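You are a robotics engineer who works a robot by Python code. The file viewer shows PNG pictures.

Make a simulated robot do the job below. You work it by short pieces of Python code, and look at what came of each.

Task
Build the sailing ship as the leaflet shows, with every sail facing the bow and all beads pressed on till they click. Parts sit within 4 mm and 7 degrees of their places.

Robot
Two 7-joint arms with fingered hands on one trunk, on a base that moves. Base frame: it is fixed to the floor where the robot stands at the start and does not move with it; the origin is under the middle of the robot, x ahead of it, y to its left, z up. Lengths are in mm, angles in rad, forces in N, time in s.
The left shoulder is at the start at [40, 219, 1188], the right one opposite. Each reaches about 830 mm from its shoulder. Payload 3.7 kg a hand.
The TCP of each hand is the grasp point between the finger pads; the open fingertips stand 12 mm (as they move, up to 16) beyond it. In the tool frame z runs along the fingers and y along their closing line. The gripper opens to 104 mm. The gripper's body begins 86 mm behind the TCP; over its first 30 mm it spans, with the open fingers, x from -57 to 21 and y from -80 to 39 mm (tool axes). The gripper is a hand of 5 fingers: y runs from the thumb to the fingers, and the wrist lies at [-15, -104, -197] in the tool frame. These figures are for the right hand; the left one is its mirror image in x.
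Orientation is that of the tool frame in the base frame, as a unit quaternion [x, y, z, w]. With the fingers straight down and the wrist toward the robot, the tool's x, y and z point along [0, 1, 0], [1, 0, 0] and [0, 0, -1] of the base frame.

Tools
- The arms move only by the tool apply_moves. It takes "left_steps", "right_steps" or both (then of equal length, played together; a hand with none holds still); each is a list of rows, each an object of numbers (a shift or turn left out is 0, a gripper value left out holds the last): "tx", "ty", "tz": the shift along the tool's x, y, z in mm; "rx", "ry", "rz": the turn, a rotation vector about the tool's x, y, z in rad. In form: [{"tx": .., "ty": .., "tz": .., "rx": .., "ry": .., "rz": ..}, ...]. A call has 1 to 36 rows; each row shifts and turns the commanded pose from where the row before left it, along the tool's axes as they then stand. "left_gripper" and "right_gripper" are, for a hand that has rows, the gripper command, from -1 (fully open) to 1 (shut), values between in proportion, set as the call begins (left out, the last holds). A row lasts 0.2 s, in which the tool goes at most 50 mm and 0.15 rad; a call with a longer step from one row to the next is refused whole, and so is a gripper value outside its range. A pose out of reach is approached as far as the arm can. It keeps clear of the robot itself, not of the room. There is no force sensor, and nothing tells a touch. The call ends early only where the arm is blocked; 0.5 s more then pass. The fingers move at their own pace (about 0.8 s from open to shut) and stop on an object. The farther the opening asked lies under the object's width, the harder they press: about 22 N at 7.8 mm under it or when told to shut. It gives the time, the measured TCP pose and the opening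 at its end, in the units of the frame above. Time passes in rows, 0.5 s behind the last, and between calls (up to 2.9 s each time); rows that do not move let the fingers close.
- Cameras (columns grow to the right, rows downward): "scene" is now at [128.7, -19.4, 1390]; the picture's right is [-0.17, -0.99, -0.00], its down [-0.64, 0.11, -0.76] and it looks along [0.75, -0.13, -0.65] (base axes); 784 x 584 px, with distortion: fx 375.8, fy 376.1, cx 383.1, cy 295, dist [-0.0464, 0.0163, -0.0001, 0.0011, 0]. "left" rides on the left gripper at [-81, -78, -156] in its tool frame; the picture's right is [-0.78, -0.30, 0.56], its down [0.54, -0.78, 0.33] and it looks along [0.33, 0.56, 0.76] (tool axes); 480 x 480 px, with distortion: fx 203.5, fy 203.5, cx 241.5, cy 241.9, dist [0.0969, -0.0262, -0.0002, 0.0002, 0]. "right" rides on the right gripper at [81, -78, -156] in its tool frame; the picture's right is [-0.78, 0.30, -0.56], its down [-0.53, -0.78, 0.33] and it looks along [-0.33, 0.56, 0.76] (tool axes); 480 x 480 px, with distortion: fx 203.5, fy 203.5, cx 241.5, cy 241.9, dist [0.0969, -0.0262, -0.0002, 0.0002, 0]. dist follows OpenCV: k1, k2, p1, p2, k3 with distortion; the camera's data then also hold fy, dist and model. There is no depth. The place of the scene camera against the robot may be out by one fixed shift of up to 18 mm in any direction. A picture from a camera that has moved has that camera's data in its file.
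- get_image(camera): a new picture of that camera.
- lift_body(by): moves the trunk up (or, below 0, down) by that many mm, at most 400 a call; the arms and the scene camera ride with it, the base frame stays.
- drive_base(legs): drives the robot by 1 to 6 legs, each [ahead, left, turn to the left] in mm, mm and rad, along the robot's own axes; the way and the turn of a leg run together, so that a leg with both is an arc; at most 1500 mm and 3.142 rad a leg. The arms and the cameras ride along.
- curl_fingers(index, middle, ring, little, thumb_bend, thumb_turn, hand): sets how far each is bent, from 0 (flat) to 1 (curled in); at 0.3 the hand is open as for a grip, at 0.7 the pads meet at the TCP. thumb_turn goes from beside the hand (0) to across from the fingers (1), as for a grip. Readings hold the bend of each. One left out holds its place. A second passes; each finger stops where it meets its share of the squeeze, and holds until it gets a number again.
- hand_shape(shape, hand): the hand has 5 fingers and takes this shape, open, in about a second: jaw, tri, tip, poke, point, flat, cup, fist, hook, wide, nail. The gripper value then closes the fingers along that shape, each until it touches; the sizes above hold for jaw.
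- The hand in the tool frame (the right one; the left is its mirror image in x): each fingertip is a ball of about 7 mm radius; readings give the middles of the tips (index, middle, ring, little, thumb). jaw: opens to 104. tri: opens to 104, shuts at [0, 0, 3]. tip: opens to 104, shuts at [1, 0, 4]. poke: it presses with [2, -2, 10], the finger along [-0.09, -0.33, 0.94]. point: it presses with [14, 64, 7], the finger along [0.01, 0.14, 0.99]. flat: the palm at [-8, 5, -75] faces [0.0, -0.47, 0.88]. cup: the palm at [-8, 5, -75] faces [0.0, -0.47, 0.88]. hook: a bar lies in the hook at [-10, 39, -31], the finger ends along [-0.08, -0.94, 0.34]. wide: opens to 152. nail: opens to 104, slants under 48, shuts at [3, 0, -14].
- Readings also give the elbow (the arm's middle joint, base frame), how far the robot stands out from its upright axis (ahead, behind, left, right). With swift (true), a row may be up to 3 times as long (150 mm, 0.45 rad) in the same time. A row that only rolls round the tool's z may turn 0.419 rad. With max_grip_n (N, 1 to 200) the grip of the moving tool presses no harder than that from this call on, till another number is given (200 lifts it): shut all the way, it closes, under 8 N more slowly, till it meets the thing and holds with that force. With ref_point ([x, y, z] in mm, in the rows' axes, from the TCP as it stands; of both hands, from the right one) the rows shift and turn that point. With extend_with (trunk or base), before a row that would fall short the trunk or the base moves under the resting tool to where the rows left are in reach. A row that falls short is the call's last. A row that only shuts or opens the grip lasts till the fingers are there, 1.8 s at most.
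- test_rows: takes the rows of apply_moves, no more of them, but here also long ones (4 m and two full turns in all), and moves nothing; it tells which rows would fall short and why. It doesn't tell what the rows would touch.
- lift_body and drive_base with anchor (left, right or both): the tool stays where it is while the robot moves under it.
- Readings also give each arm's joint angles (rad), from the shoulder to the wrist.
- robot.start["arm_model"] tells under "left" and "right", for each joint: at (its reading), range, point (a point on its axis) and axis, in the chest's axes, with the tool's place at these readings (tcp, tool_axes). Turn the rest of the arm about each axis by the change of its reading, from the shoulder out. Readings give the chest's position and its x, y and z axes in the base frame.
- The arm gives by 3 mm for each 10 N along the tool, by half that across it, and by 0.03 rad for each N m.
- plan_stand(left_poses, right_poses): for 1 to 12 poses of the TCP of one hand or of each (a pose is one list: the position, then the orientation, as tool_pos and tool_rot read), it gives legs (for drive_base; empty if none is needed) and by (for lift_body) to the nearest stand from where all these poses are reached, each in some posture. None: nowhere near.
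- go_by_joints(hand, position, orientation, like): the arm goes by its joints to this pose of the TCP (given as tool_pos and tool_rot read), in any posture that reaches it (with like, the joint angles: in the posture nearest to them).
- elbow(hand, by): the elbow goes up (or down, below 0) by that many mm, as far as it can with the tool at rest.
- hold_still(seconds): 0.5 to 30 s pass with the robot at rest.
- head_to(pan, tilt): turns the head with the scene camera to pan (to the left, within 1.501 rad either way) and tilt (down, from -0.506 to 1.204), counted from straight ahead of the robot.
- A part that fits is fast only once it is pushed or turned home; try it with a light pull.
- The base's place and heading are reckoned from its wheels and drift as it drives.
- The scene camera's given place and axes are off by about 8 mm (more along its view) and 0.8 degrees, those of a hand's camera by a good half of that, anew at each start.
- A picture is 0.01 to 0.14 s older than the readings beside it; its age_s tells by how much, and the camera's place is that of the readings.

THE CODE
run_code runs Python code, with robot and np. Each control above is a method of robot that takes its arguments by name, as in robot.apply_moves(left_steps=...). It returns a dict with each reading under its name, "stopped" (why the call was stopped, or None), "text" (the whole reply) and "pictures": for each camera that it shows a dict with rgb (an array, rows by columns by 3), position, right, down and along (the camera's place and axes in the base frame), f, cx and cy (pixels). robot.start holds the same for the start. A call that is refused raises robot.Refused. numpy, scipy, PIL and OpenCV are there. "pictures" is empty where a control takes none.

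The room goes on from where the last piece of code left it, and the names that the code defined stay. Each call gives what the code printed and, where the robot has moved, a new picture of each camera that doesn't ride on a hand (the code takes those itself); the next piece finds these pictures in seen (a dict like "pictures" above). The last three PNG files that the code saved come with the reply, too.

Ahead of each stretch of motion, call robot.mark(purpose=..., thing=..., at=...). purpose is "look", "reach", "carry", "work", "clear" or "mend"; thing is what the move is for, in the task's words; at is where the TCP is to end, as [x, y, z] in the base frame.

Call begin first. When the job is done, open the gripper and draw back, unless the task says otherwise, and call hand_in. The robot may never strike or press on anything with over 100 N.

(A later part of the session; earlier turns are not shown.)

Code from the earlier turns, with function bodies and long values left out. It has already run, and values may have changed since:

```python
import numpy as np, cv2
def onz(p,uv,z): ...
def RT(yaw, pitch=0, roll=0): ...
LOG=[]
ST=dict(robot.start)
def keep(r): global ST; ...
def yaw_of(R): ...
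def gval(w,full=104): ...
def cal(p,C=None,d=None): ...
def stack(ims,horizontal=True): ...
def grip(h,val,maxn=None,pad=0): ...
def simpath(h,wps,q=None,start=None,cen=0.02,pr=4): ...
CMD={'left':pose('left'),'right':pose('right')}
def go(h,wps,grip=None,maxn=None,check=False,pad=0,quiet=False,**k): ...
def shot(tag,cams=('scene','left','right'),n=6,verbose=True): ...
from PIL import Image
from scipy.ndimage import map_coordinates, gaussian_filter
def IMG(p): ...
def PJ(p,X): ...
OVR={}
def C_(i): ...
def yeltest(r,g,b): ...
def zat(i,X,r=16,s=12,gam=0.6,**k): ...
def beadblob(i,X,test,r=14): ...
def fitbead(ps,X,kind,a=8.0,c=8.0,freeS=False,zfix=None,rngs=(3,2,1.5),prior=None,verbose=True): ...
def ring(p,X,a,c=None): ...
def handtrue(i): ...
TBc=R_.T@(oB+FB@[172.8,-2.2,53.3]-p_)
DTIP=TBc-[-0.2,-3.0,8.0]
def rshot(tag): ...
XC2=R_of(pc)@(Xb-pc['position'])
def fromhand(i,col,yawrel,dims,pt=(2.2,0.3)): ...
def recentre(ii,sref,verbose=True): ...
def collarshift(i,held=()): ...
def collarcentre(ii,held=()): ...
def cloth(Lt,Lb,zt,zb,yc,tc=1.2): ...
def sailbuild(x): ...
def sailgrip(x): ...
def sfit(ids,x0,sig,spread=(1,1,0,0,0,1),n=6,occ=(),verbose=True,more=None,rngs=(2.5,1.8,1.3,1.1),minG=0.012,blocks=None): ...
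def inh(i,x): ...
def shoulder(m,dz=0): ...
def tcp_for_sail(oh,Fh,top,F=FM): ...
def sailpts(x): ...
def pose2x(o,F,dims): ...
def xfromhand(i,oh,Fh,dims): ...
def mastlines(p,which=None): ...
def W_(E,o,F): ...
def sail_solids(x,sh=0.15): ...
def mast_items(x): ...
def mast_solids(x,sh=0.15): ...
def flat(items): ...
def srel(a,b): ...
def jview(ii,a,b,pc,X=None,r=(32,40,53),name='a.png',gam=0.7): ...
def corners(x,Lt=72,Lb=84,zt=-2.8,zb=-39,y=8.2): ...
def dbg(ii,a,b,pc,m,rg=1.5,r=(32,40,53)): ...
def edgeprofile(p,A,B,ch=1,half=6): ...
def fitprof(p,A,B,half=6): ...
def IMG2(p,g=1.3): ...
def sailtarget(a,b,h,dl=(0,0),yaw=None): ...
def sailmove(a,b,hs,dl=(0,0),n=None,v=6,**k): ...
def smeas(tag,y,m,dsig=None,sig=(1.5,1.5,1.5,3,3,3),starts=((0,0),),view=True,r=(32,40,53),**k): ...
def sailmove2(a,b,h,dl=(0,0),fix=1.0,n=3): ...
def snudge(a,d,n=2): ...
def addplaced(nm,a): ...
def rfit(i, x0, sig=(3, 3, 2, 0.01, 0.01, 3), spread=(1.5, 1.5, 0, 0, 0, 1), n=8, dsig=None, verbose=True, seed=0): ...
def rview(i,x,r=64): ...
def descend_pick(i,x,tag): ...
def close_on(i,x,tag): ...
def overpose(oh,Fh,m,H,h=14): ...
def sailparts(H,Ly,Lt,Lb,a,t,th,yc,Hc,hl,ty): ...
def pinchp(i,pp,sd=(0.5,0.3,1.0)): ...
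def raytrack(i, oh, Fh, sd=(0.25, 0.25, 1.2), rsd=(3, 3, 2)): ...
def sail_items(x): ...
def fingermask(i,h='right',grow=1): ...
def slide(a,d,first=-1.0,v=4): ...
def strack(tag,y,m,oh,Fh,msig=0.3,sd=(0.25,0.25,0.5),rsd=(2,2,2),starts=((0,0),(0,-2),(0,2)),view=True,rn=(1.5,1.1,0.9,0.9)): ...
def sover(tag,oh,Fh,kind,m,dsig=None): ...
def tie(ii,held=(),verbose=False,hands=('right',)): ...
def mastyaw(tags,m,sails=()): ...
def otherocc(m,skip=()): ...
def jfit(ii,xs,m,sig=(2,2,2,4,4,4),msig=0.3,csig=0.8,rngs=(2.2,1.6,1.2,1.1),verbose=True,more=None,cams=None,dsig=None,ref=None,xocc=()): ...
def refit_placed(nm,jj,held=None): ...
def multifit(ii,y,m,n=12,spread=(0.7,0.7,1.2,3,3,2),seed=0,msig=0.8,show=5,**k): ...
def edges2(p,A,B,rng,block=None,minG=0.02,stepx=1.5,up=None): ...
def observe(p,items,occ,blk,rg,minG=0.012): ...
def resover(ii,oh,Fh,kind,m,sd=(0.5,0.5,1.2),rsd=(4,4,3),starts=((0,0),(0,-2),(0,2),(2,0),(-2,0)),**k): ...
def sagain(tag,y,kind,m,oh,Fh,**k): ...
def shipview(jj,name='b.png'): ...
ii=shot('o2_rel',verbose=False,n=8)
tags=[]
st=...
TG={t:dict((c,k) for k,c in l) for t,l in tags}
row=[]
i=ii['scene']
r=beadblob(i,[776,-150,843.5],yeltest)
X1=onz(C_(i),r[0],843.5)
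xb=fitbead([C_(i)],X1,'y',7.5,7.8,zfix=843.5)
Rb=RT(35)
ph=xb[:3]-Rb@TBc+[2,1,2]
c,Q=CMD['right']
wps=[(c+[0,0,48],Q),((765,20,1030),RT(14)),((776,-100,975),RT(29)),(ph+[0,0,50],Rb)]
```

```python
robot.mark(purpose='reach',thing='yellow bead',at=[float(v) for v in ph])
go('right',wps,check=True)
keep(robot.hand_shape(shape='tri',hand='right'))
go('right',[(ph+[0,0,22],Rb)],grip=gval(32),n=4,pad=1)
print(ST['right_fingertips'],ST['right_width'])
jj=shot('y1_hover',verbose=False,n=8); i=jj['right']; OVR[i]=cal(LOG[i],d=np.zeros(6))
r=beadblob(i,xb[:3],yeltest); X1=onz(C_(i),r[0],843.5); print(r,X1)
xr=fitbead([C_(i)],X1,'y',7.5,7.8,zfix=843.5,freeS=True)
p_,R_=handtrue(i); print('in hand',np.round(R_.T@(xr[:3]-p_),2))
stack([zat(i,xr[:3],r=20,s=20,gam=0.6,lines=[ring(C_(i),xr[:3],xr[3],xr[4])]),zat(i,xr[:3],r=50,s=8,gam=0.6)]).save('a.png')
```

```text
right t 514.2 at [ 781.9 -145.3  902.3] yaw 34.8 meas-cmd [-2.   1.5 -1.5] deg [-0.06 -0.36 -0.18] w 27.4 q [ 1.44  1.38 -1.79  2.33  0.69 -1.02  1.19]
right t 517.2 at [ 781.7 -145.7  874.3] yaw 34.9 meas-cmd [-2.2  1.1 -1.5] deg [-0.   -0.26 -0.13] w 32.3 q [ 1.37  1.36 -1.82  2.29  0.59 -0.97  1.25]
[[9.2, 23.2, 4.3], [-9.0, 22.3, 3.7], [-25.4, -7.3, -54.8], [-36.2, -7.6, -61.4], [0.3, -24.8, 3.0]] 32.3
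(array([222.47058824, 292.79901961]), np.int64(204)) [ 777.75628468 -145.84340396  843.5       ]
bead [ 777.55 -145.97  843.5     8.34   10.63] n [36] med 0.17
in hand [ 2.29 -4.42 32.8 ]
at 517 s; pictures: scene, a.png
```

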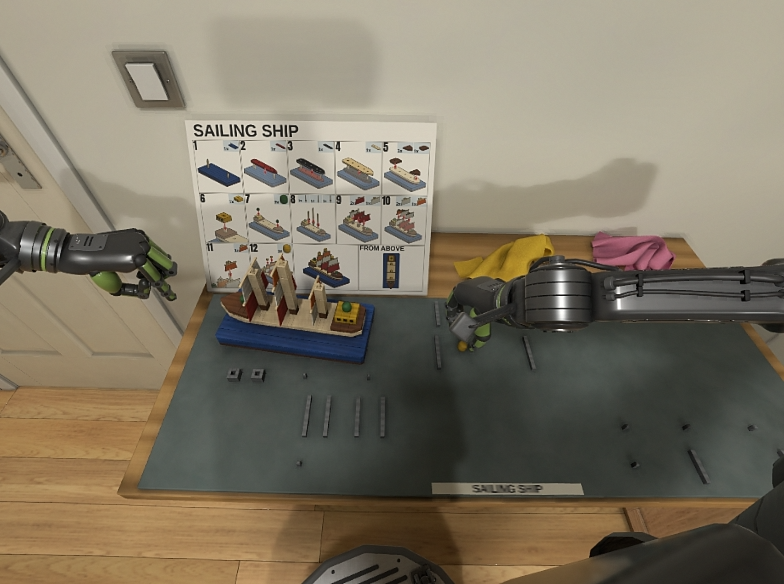

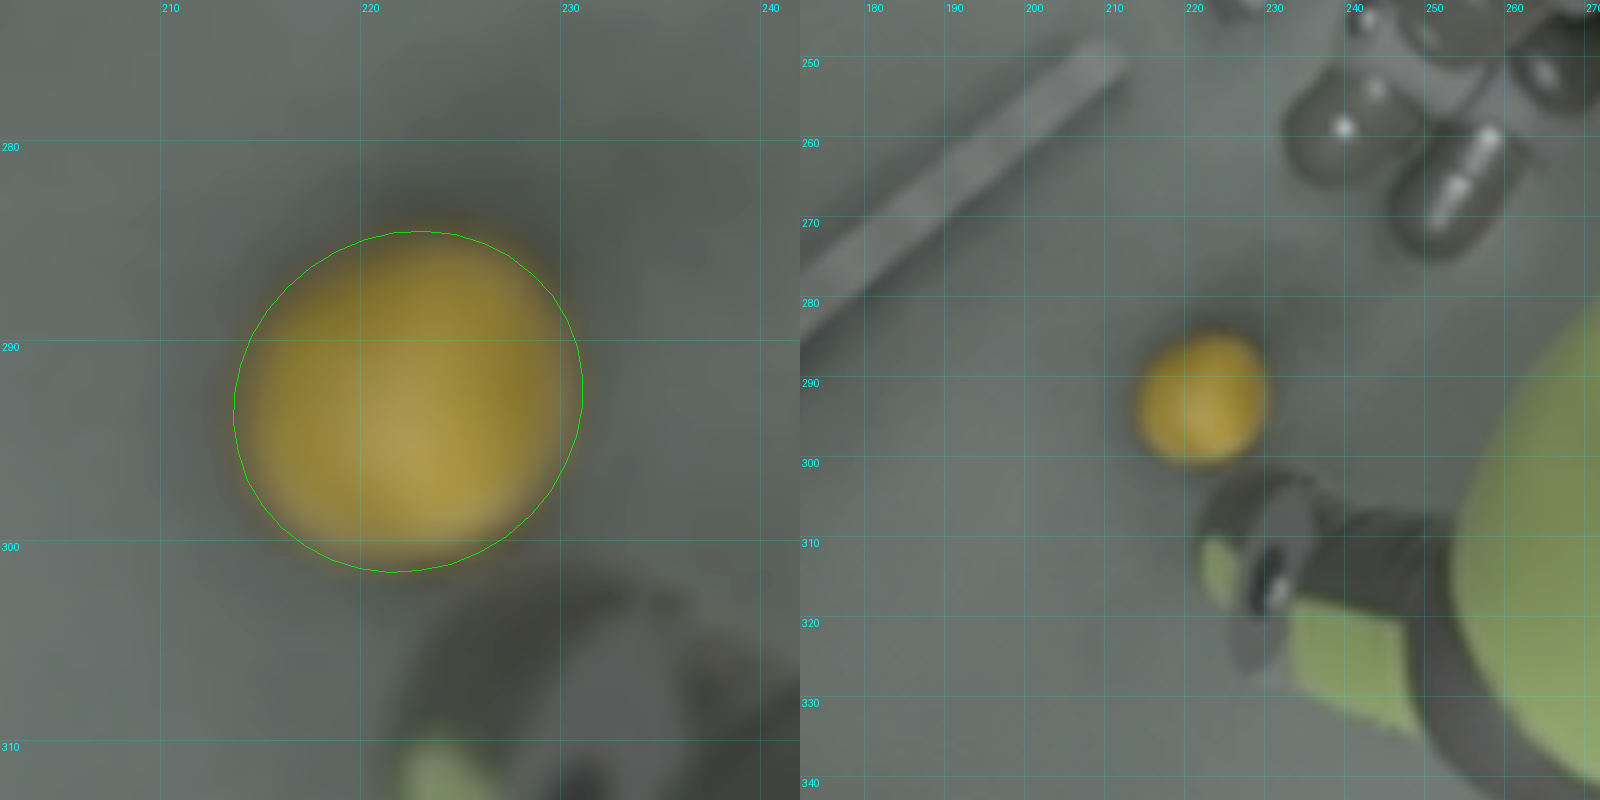

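```python
ig=TG['g2_hover']['right']
def crop(i,uv,r=16,s=20): 
    a=np.asarray(LOG[i]['rgb']).astype(float)/255
    im=Image.fromarray((255*a**0.7).astype(np.uint8)); u,v=int(uv[0]),int(uv[1]); return im.crop((u-r,v-r,u+r,v+r)).resize((2*r*s,2*r*s),Image.BICUBIC)
stack([crop(ig,(230,289)),crop(i,(222,293)),crop(TG['g1hover']['right'],(225,292),32,10)]).save('b.png')
tie({k:jj[k] for k in ('scene','left')},[])
shipview({k:jj[k] for k in ('scene','left')})
```

```text
at 517 s; pictures: b.png
```

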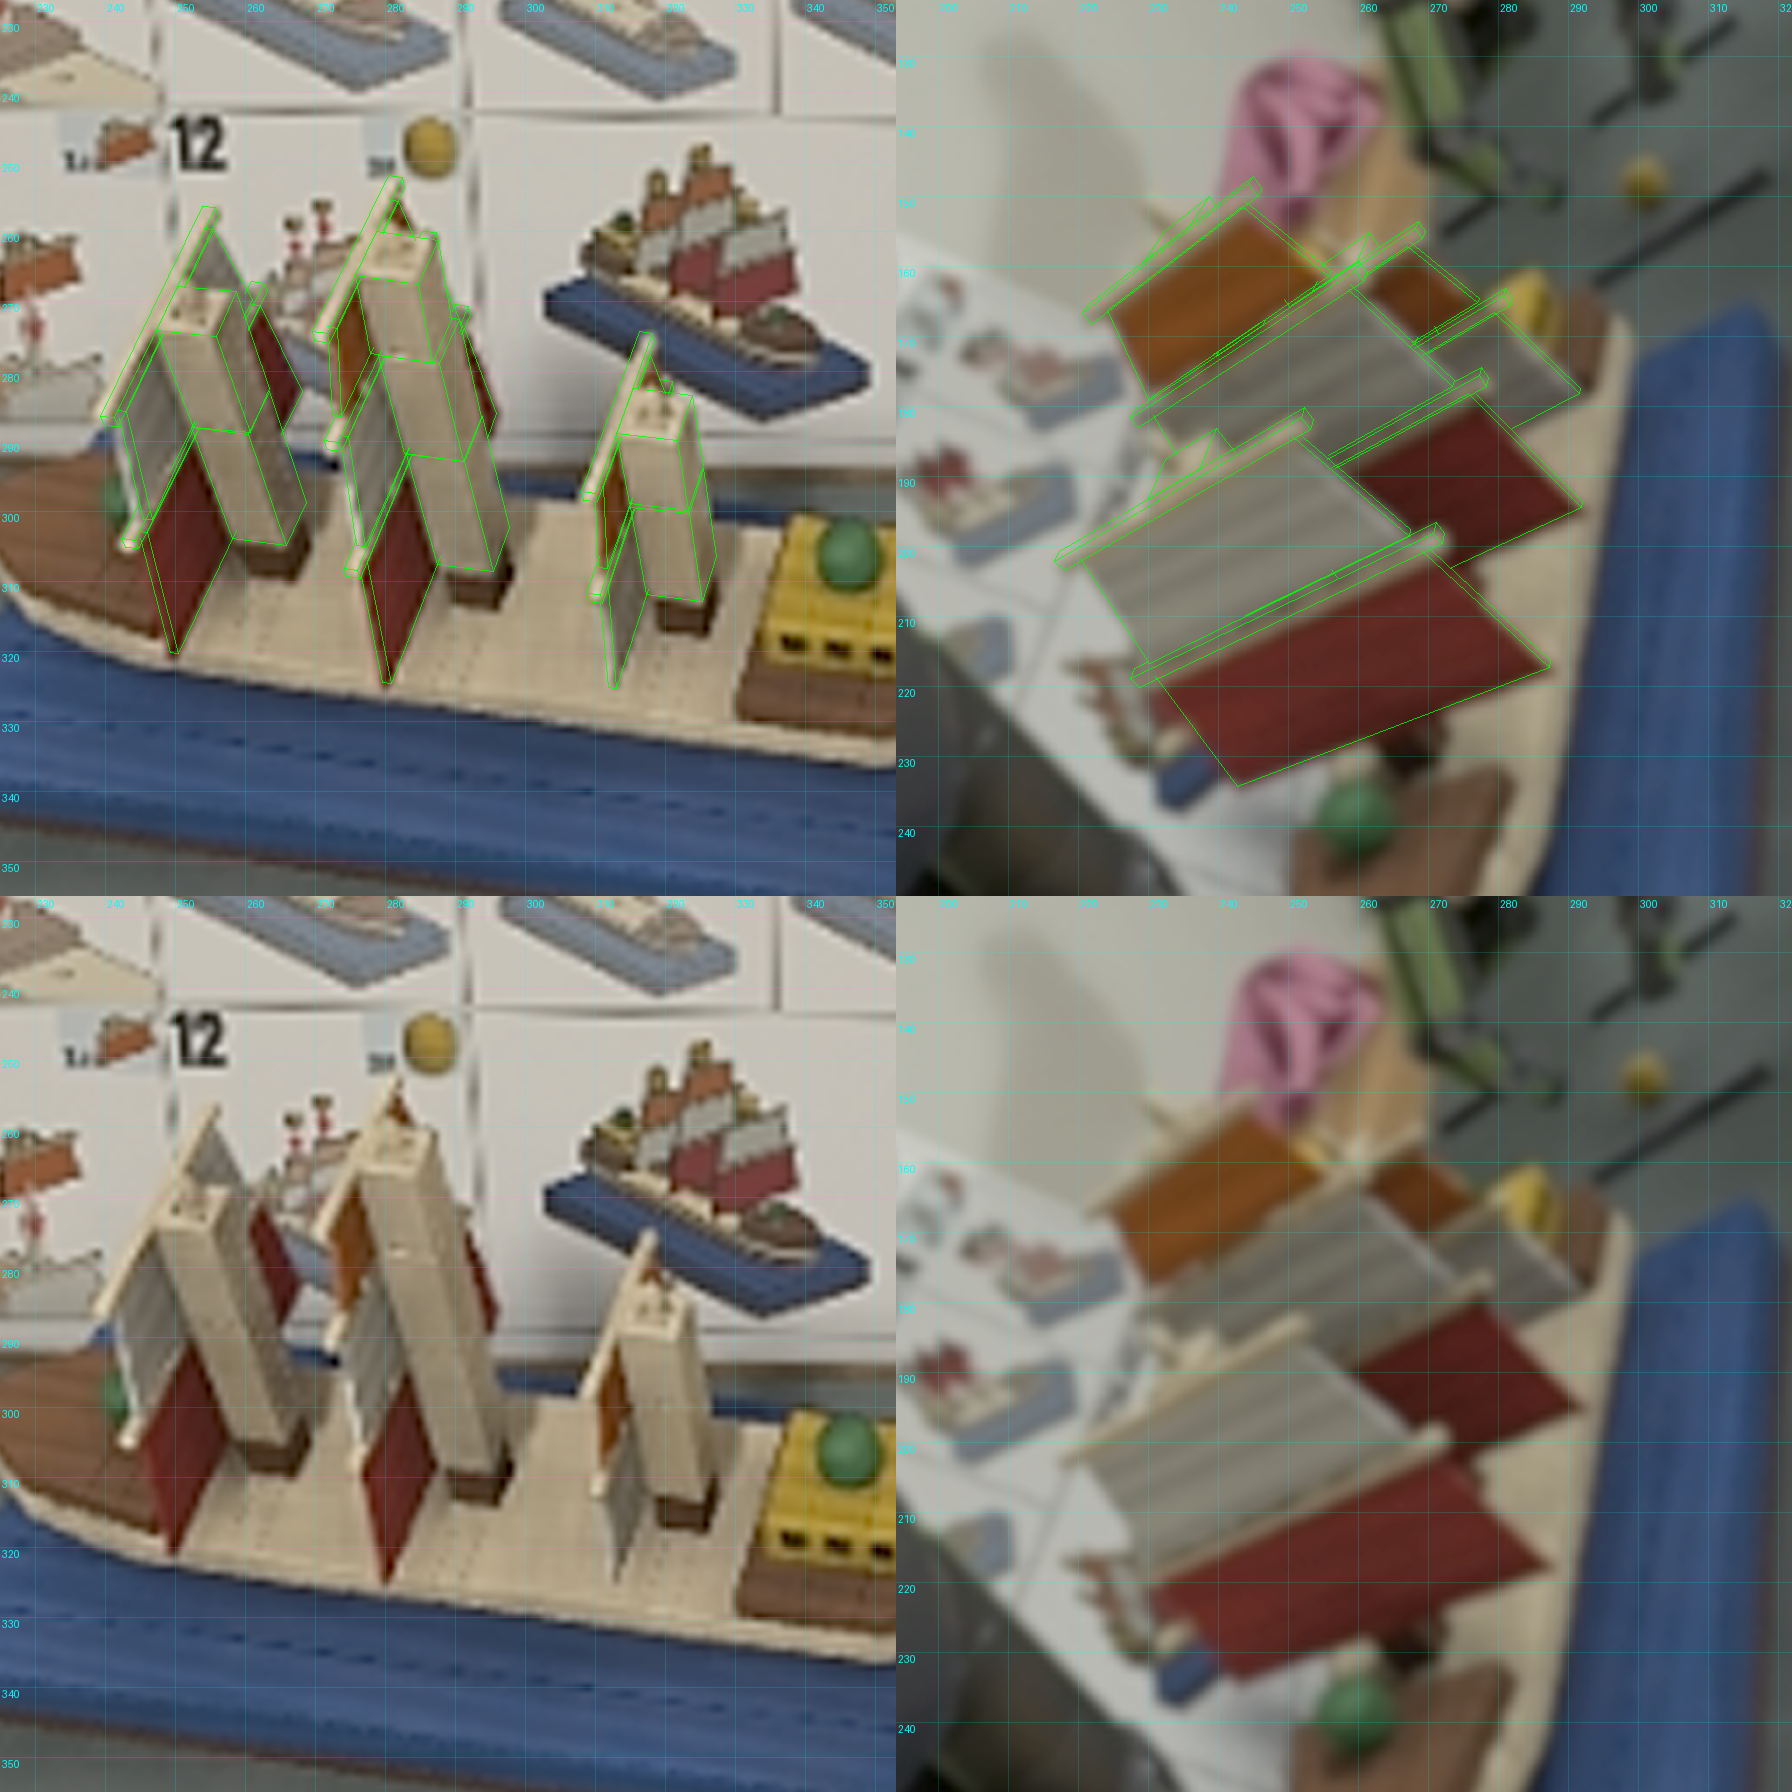

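```python
stack([crop(ig,(230,289)),crop(i,(222,293)),crop(jj['left'],(300,148),8,40)]).save('b.png')
for c_ in ('scene','left'):
    r=beadblob(jj[c_],xr[:3],yeltest,r=6); print(c_,r,PJ(C_(jj[c_]),xr[:3]))
rg=beadblob(ig,onz(C_(ig),(230,289),843.5),lambda r,g,b:(g>r*1.35)&(g>b*1.2)); print(rg, np.linalg.norm(C_(ig)['position']-onz(C_(ig),(230,289),843.5)), np.linalg.norm(C_(i)['position']-xr[:3]))
print(fitbead([C_(ig)],onz(C_(ig),rg[0],843.5),'g',7.5,7.8,zfix=843.5,freeS=True))
```

```text
scene (array([461.91139241, 345.88607595]), np.int64(79)) [[460.46217875 346.80693283]]
left (array([300.58823529, 148.88235294]), np.int64(17)) [[301.60785047 148.75092414]]
(array([229.65829146, 288.64824121]), np.int64(199)) 221.04067964960498 217.8602286719755
bead [ 669.17 -605.78  843.5     7.51   10.04] n [36] med 0.16
[ 669.17018002 -605.7778981   843.50000205    7.5108251    10.03743181]
at 517 s; pictures: b.png
```

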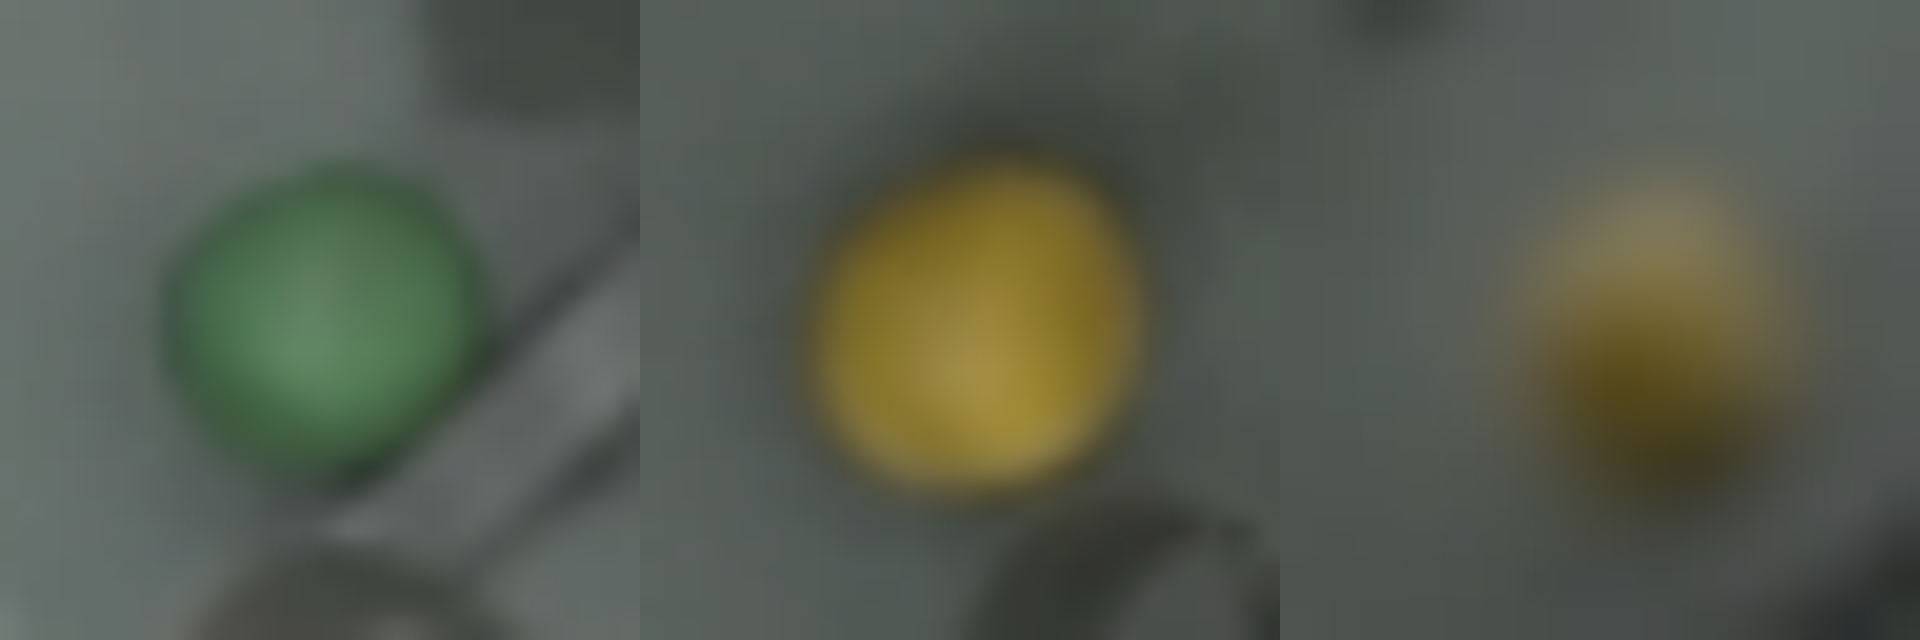

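```python
def bead_inhand(i,X0,z=843.5):
    r=beadblob(i,X0,yeltest,r=10); X=onz(C_(i),r[0],z); x=fitbead([C_(i)],X,'y',8.2,9.5,zfix=z); p_,R_=handtrue(i); t=R_.T@(x[:3]-p_); print('blob',np.round(r[0],2),r[1],'in hand',np.round(t,2)); return x[:3],t
X,t=bead_inhand(i,xr[:3])
c,Q=CMD['right']; d=Q@(t-TBc); print(d)
go('right',[(c+np.r_[d[:2],-8],Q),(c+d,Q)],pad=1,blend=4)
i=rshot('y1_down'); X,t=bead_inhand(i,X)
stack([crop(i,(237,290),40,10),crop(TG['g2_down']['right'],(237,290),40,10)]).save('a.png')
```

```text
bead [ 777.51 -145.99  843.5     8.2     9.5 ] n [36] med 0.31
blob [222.47 292.8 ] 204 in hand [ 2.3  -4.46 32.8 ]
[ -2.93214319  -0.58947365 -24.47587317]
right t 518.0 at [ 778.  -147.5  849.6] yaw 34.9 meas-cmd [-3.  -0.1 -1.7] deg [-0.   -0.26 -0.13] w 32.9 q [ 1.3   1.34 -1.84  2.26  0.49 -0.94  1.31]
bead [ 776.37 -146.14  843.5     8.2     9.5 ] n [36] med 0.38
blob [236.57 286.4 ] 252 in hand [ 2.01 -1.68  7.09]
at 518 s; pictures: scene, a.png
```

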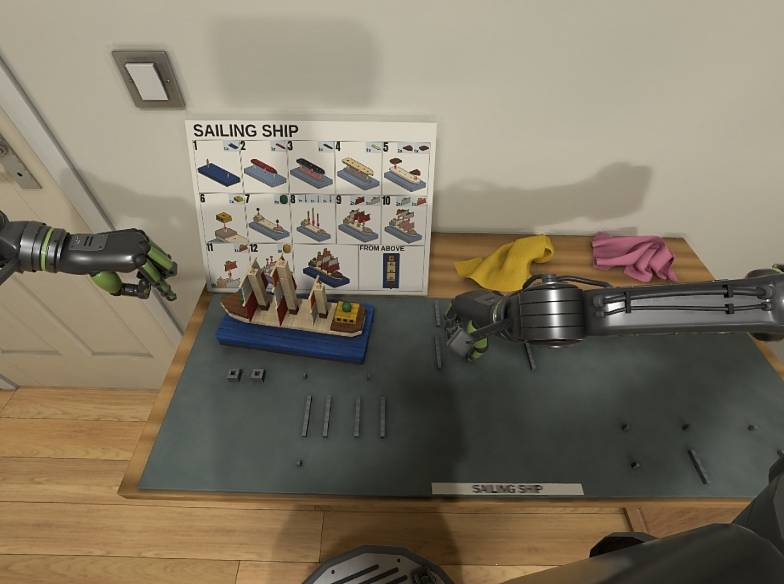

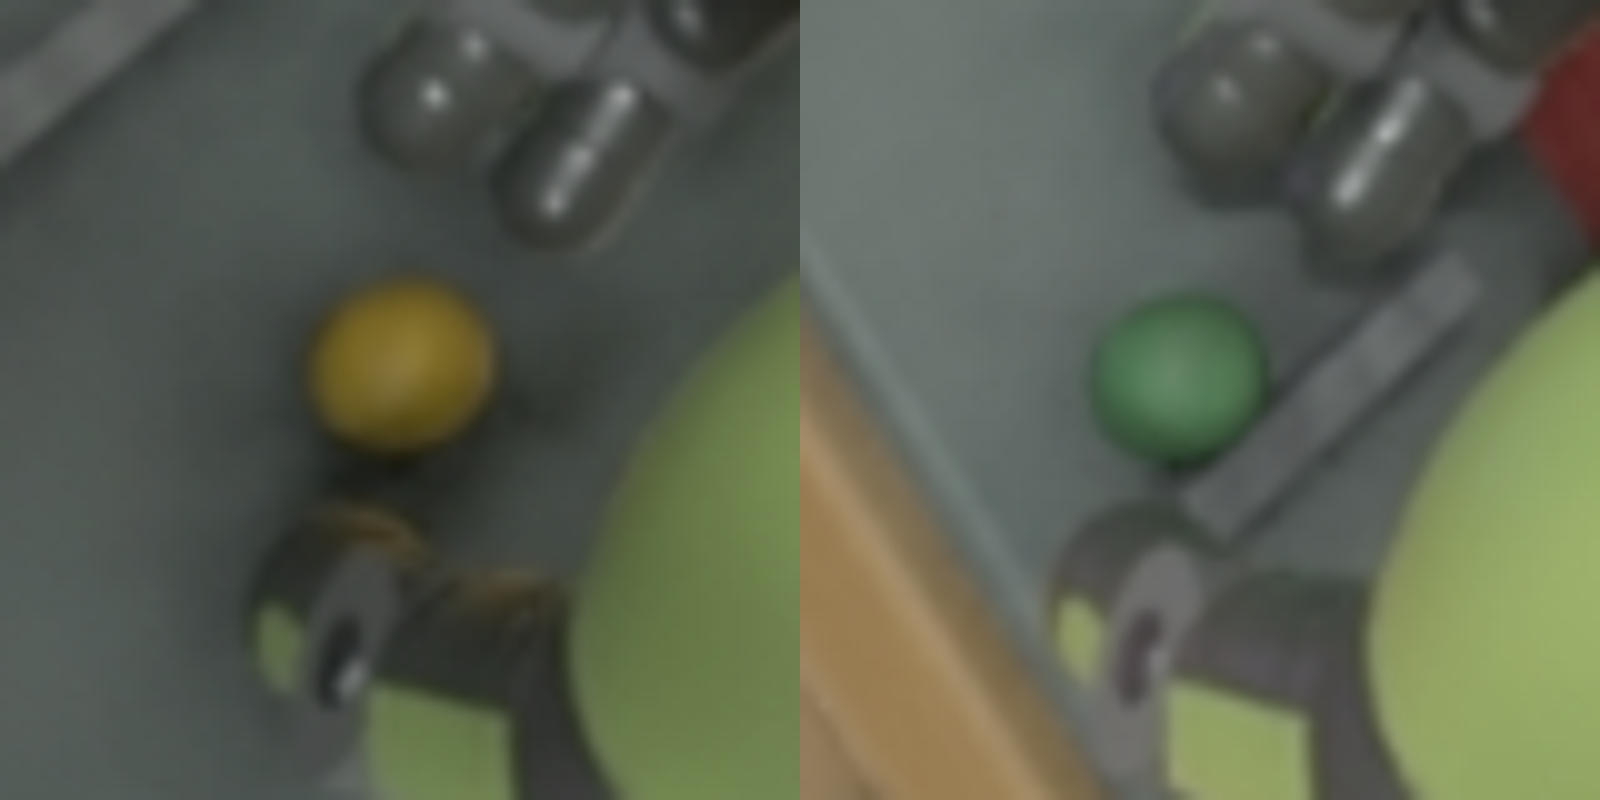

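```python
grip('right',1.0,8,pad=1)
i=rshot('y1_closed'); X,t=bead_inhand(i,X)
stack([crop(i,(237,290),40,10),crop(TG['g2_closed']['right'],(237,290),40,10)]).save('a.png')
```

```text
right [ 777.9 -147.6  850. ] yaw 34.9 z-axis [ 0.004 -0.    -1.   ] w 6.1 q [ 1.3   1.34 -1.84  2.26  0.49 -0.94  1.31] elbow [683.7, -492.1, 1159.2]
t 519.7 stopped None chest [294.4, -121.3, 1187.5]
[[9.3, 9.8, 4.6], [-8.3, 9.9, 4.4], [-24.8, -6.6, -57.9], [-36.3, -8.1, -65.4], [-0.1, -13.8, 3.8]]
bead [ 779.27 -145.03  843.5     8.2     9.5 ] n [36] med 0.51
blob [238.06 283.46] 224 in hand [1.38 1.55 7.57]
at 520 s; pictures: scene, a.png
```

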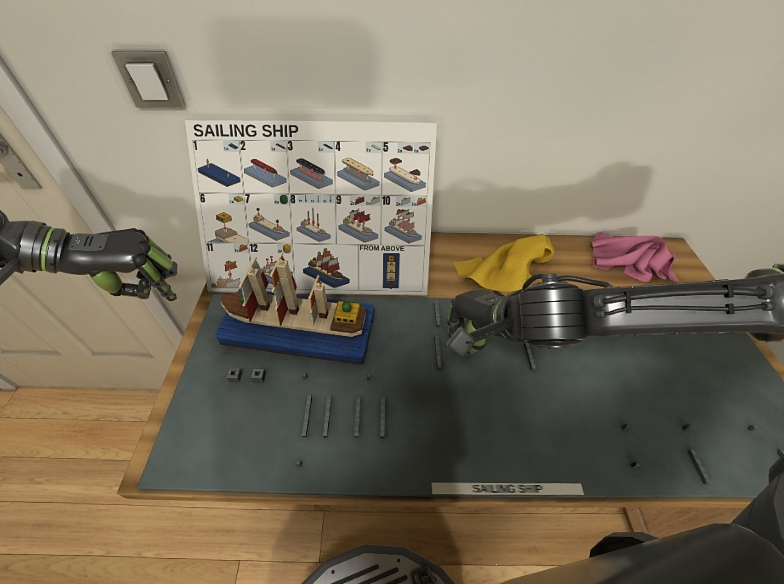

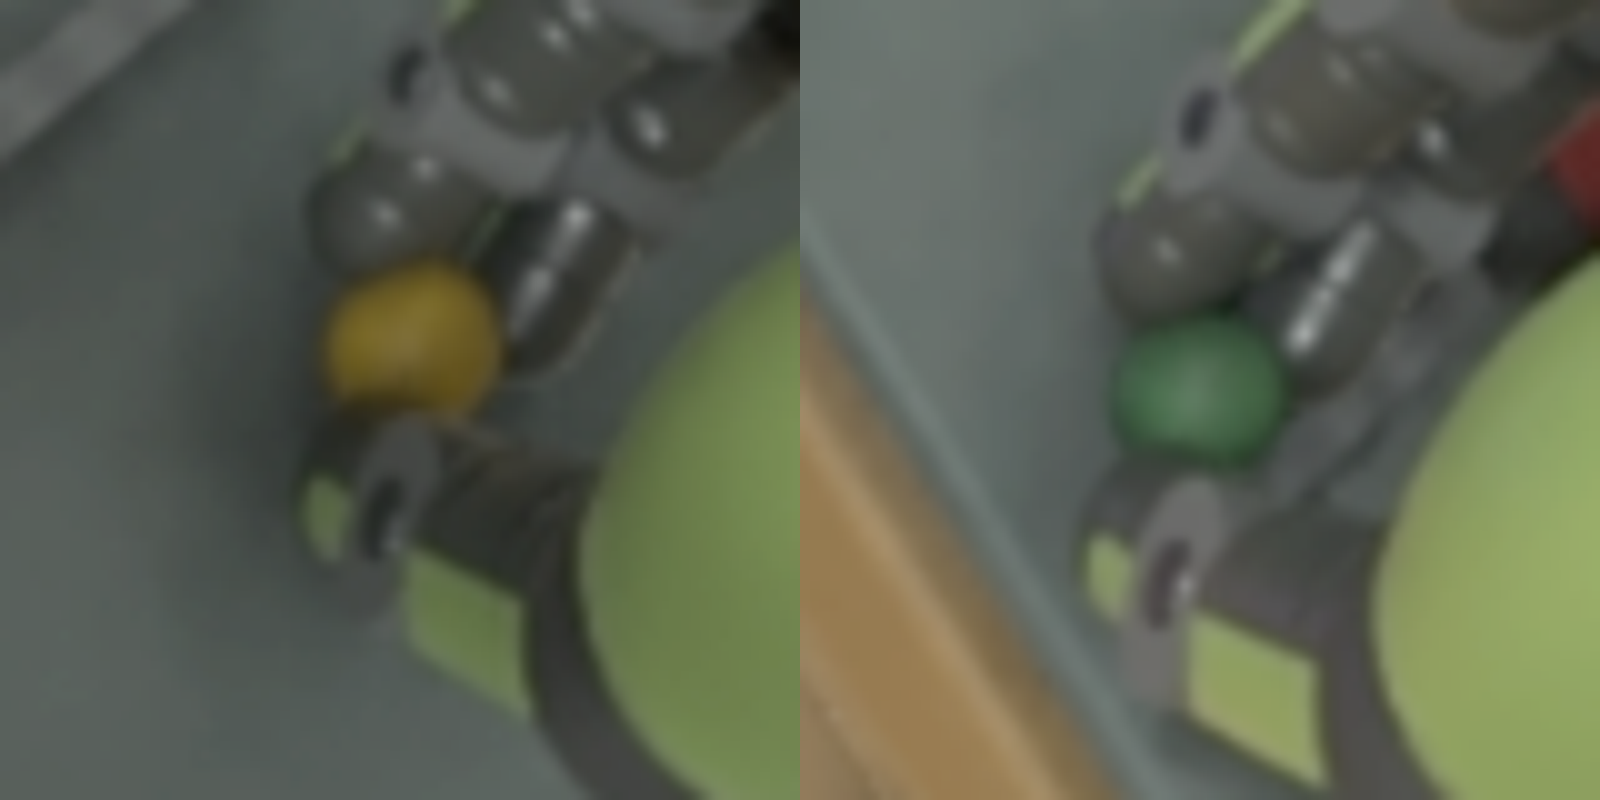

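```python
for t_ in ['g1hover','g1lift','g2_hover','g2_up']:
    print(t_,TG[t_],np.round(LOG[list(TG[t_].values())[0]]['st']['right_tool_pos'],1),LOG[list(TG[t_].values())[0]]['st']['right_fingertips'])
j2=shot('y1_closed2',verbose=False,n=12); OVR[j2['right']]=cal(LOG[j2['right']],d=np.zeros(6))
il=TG['g1lift']['right']
stack([stack([crop(il,(230,290),30,10),crop(TG['g2_up']['right'],(230,295),30,10),crop(j2['right'],(237,286),15,20)]),
       stack([crop(j2['left'],(300,148),15,20),crop(jj['left'],(300,148),15,20),crop(j2['scene'],(299,463),10,30)])],horizontal=False).save('a.png')
```

```text
g1hover {'scene': 265, 'right': 266} [ 914.  -472.7  873.6] [[7.8, 23.2, 3.9], [-9.0, 23.0, 4.1], [-25.2, -6.6, -55.5], [-36.9, -7.4, -61.0], [0.3, -24.1, 2.8]]
g1lift {'scene': 267, 'right': 268} [ 912.5 -470.9  876.3] [[8.1, 5.4, 3.7], [-8.5, 6.2, 3.5], [-25.1, -5.3, -65.1], [-36.7, -4.9, -70.7], [0.4, -15.0, 3.0]]
g2_hover {'right': 299} [ 663.6 -604.8  873.6] [[8.4, 22.8, 4.0], [-9.3, 23.8, 3.8], [-25.1, -7.1, -54.8], [-35.8, -8.1, -62.2], [0.6, -22.6, 3.2]]
g2_up {'right': 302} [ 670.6 -605.2  875.7] [[9.1, 4.6, 4.4], [-9.4, 6.3, 3.4], [-24.9, -5.9, -64.3], [-36.3, -5.6, -70.2], [0.0, -16.2, 3.2]]
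at 520 s; pictures: a.png
```

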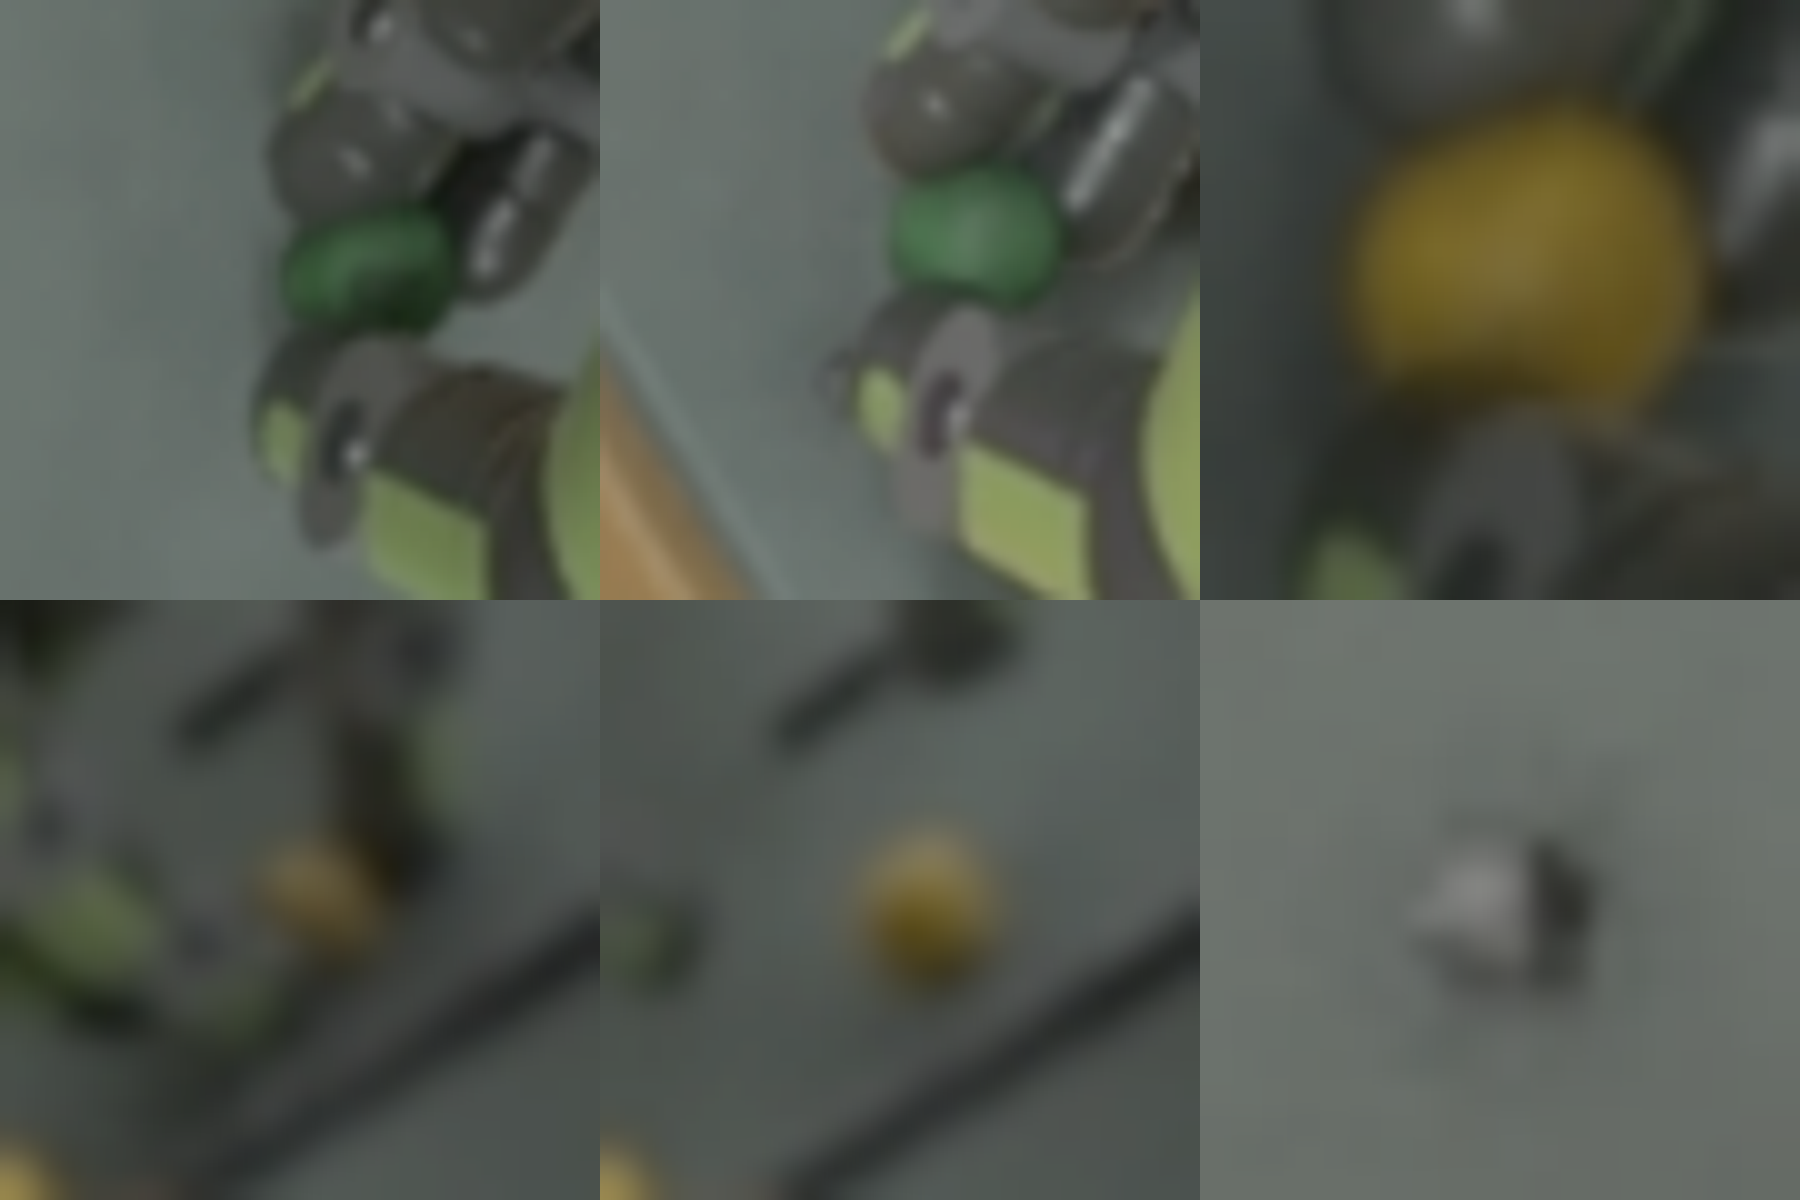

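```python
js=TG['o2_hov'] if 'scene' in TG['o2_hov'] else None
i0=TG['g1hover']['right']; rg=beadblob(i0,onz(C_(i0),(225,292),843.5),lambda r,g,b:(g>r*1.35)&(g>b*1.2)); Xg1=onz(C_(i0),rg[0],843.5); print(Xg1)
isc=TG['ship_a']['scene']
ims=[zat(isc,Xg1,r=24,s=14,gam=0.6,pts=[Xg1]),zat(TG['g1hover']['scene'],Xg1,r=24,s=14,gam=0.6)]
stack(ims).save('a.png')
```

```text
[ 912.90925289 -473.47608858  843.5       ]
at 520 s; pictures: a.png
```

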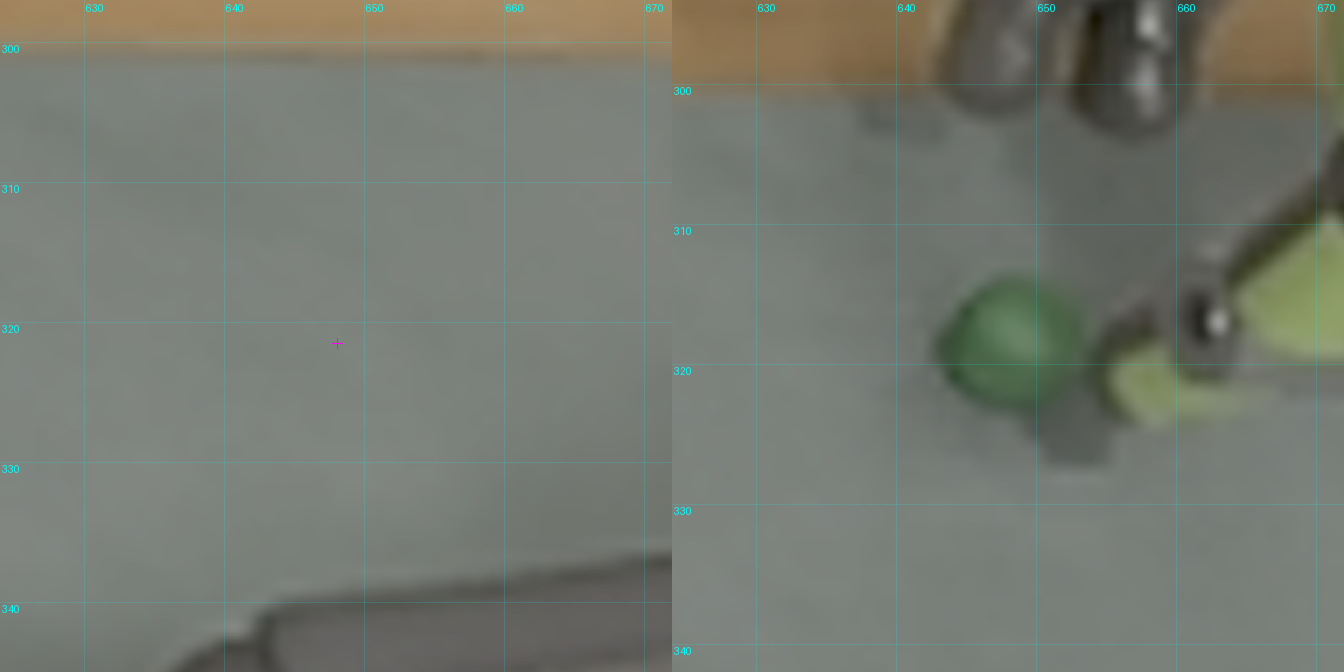

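```python
def cz(i,uv,r=13,s=24,mode='rgb'):
    a=np.asarray(IMG(C_(i)),float); 
    if a.max()>2: a=a/255
    u=np.arange(-r*s,r*s)/s; U,V=np.meshgrid(uv[0]+u,uv[1]+u)
    o=np.stack([map_coordinates(a[...,k],[V,U],order=3) for k in range(3)],-1).clip(0,1)
    if mode=='y': o=np.repeat((o@[0.3,0.59,0.11])[...,None],3,-1)
    o=(o/np.percentile(o,99.5)).clip(0,1)**0.8
    im=Image.fromarray((o*255).astype(np.uint8)); from PIL import ImageDraw; d=ImageDraw.Draw(im); c=r*s
    d.ellipse([c-8*s,c-8*s,c+8*s,c+8*s],outline=(255,0,0)); d.line([c-6,c,c+6,c],fill=(255,0,0)); d.line([c,c-6,c,c+6],fill=(255,0,0)); return im
idn=[k for k in (LOG.keys() if isinstance(LOG,dict) else range(len(LOG))) if LOG[k]['tag']=='y1_down'][0]
L=[(idn,(236.6,286.4)),(j2['right'],(237.9,283.9)),(TG['g2_closed']['right'],(236.1,288.6))]
stack([stack([cz(i_,uv) for i_,uv in L]),stack([cz(i_,uv,mode='y') for i_,uv in L])],horizontal=False).save('a.png')
```

```text
at 520 s; pictures: a.png
```

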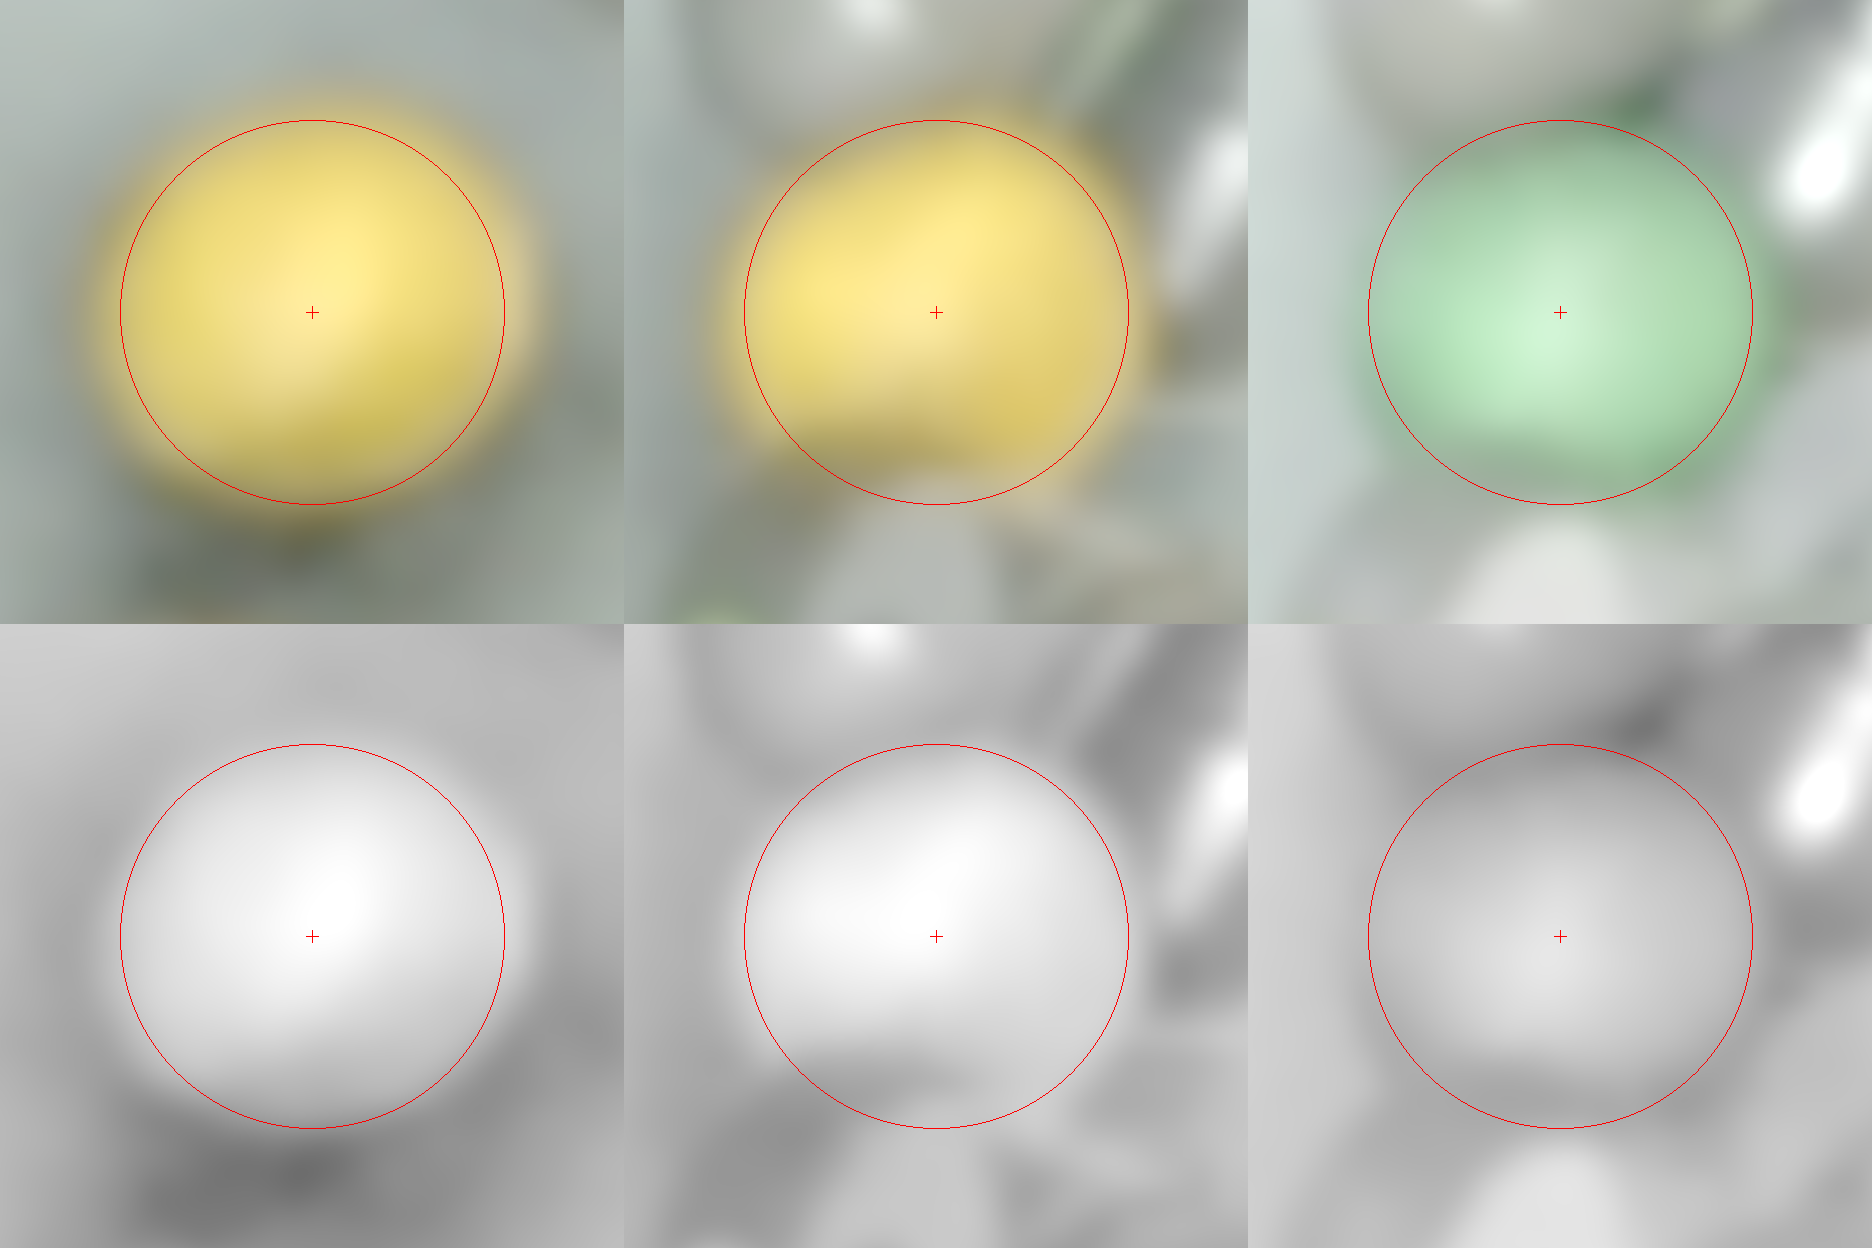

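```python
robot.mark(purpose='mend',thing='yellow bead',at=[float(v) for v in CMD['right'][0]])
grip('right',gval(18),pad=1)
i=rshot('y1_ease'); X,t=bead_inhand(i,X)
L=[(idn,(236.6,286.4)),(j2['right'],(237.9,283.9)),(i,(237.9,283.9))]
stack([stack([cz(i_,uv) for i_,uv in L]),stack([crop(i_,(237,290),39,8) for i_,uv in L])],horizontal=False).save('a.png')
```

```text
right [ 778.  -147.6  850. ] yaw 34.9 z-axis [ 0.004 -0.    -1.   ] w 18.4 q [ 1.31  1.34 -1.84  2.26  0.49 -0.94  1.31] elbow [683.7, -492.1, 1159.2]
t 521.3 stopped None chest [294.4, -121.3, 1187.5]
[[9.3, 15.7, 4.9], [-9.3, 15.8, 3.2], [-24.9, -7.0, -56.3], [-35.4, -8.3, -62.5], [-0.2, -16.3, 3.2]]
bead [ 779.33 -145.5   843.5     8.2     9.5 ] n [36] med 0.34
blob [237.75 284.88] 262 in hand [0.93 1.21 7.56]
at 521 s; pictures: scene, a.png
```

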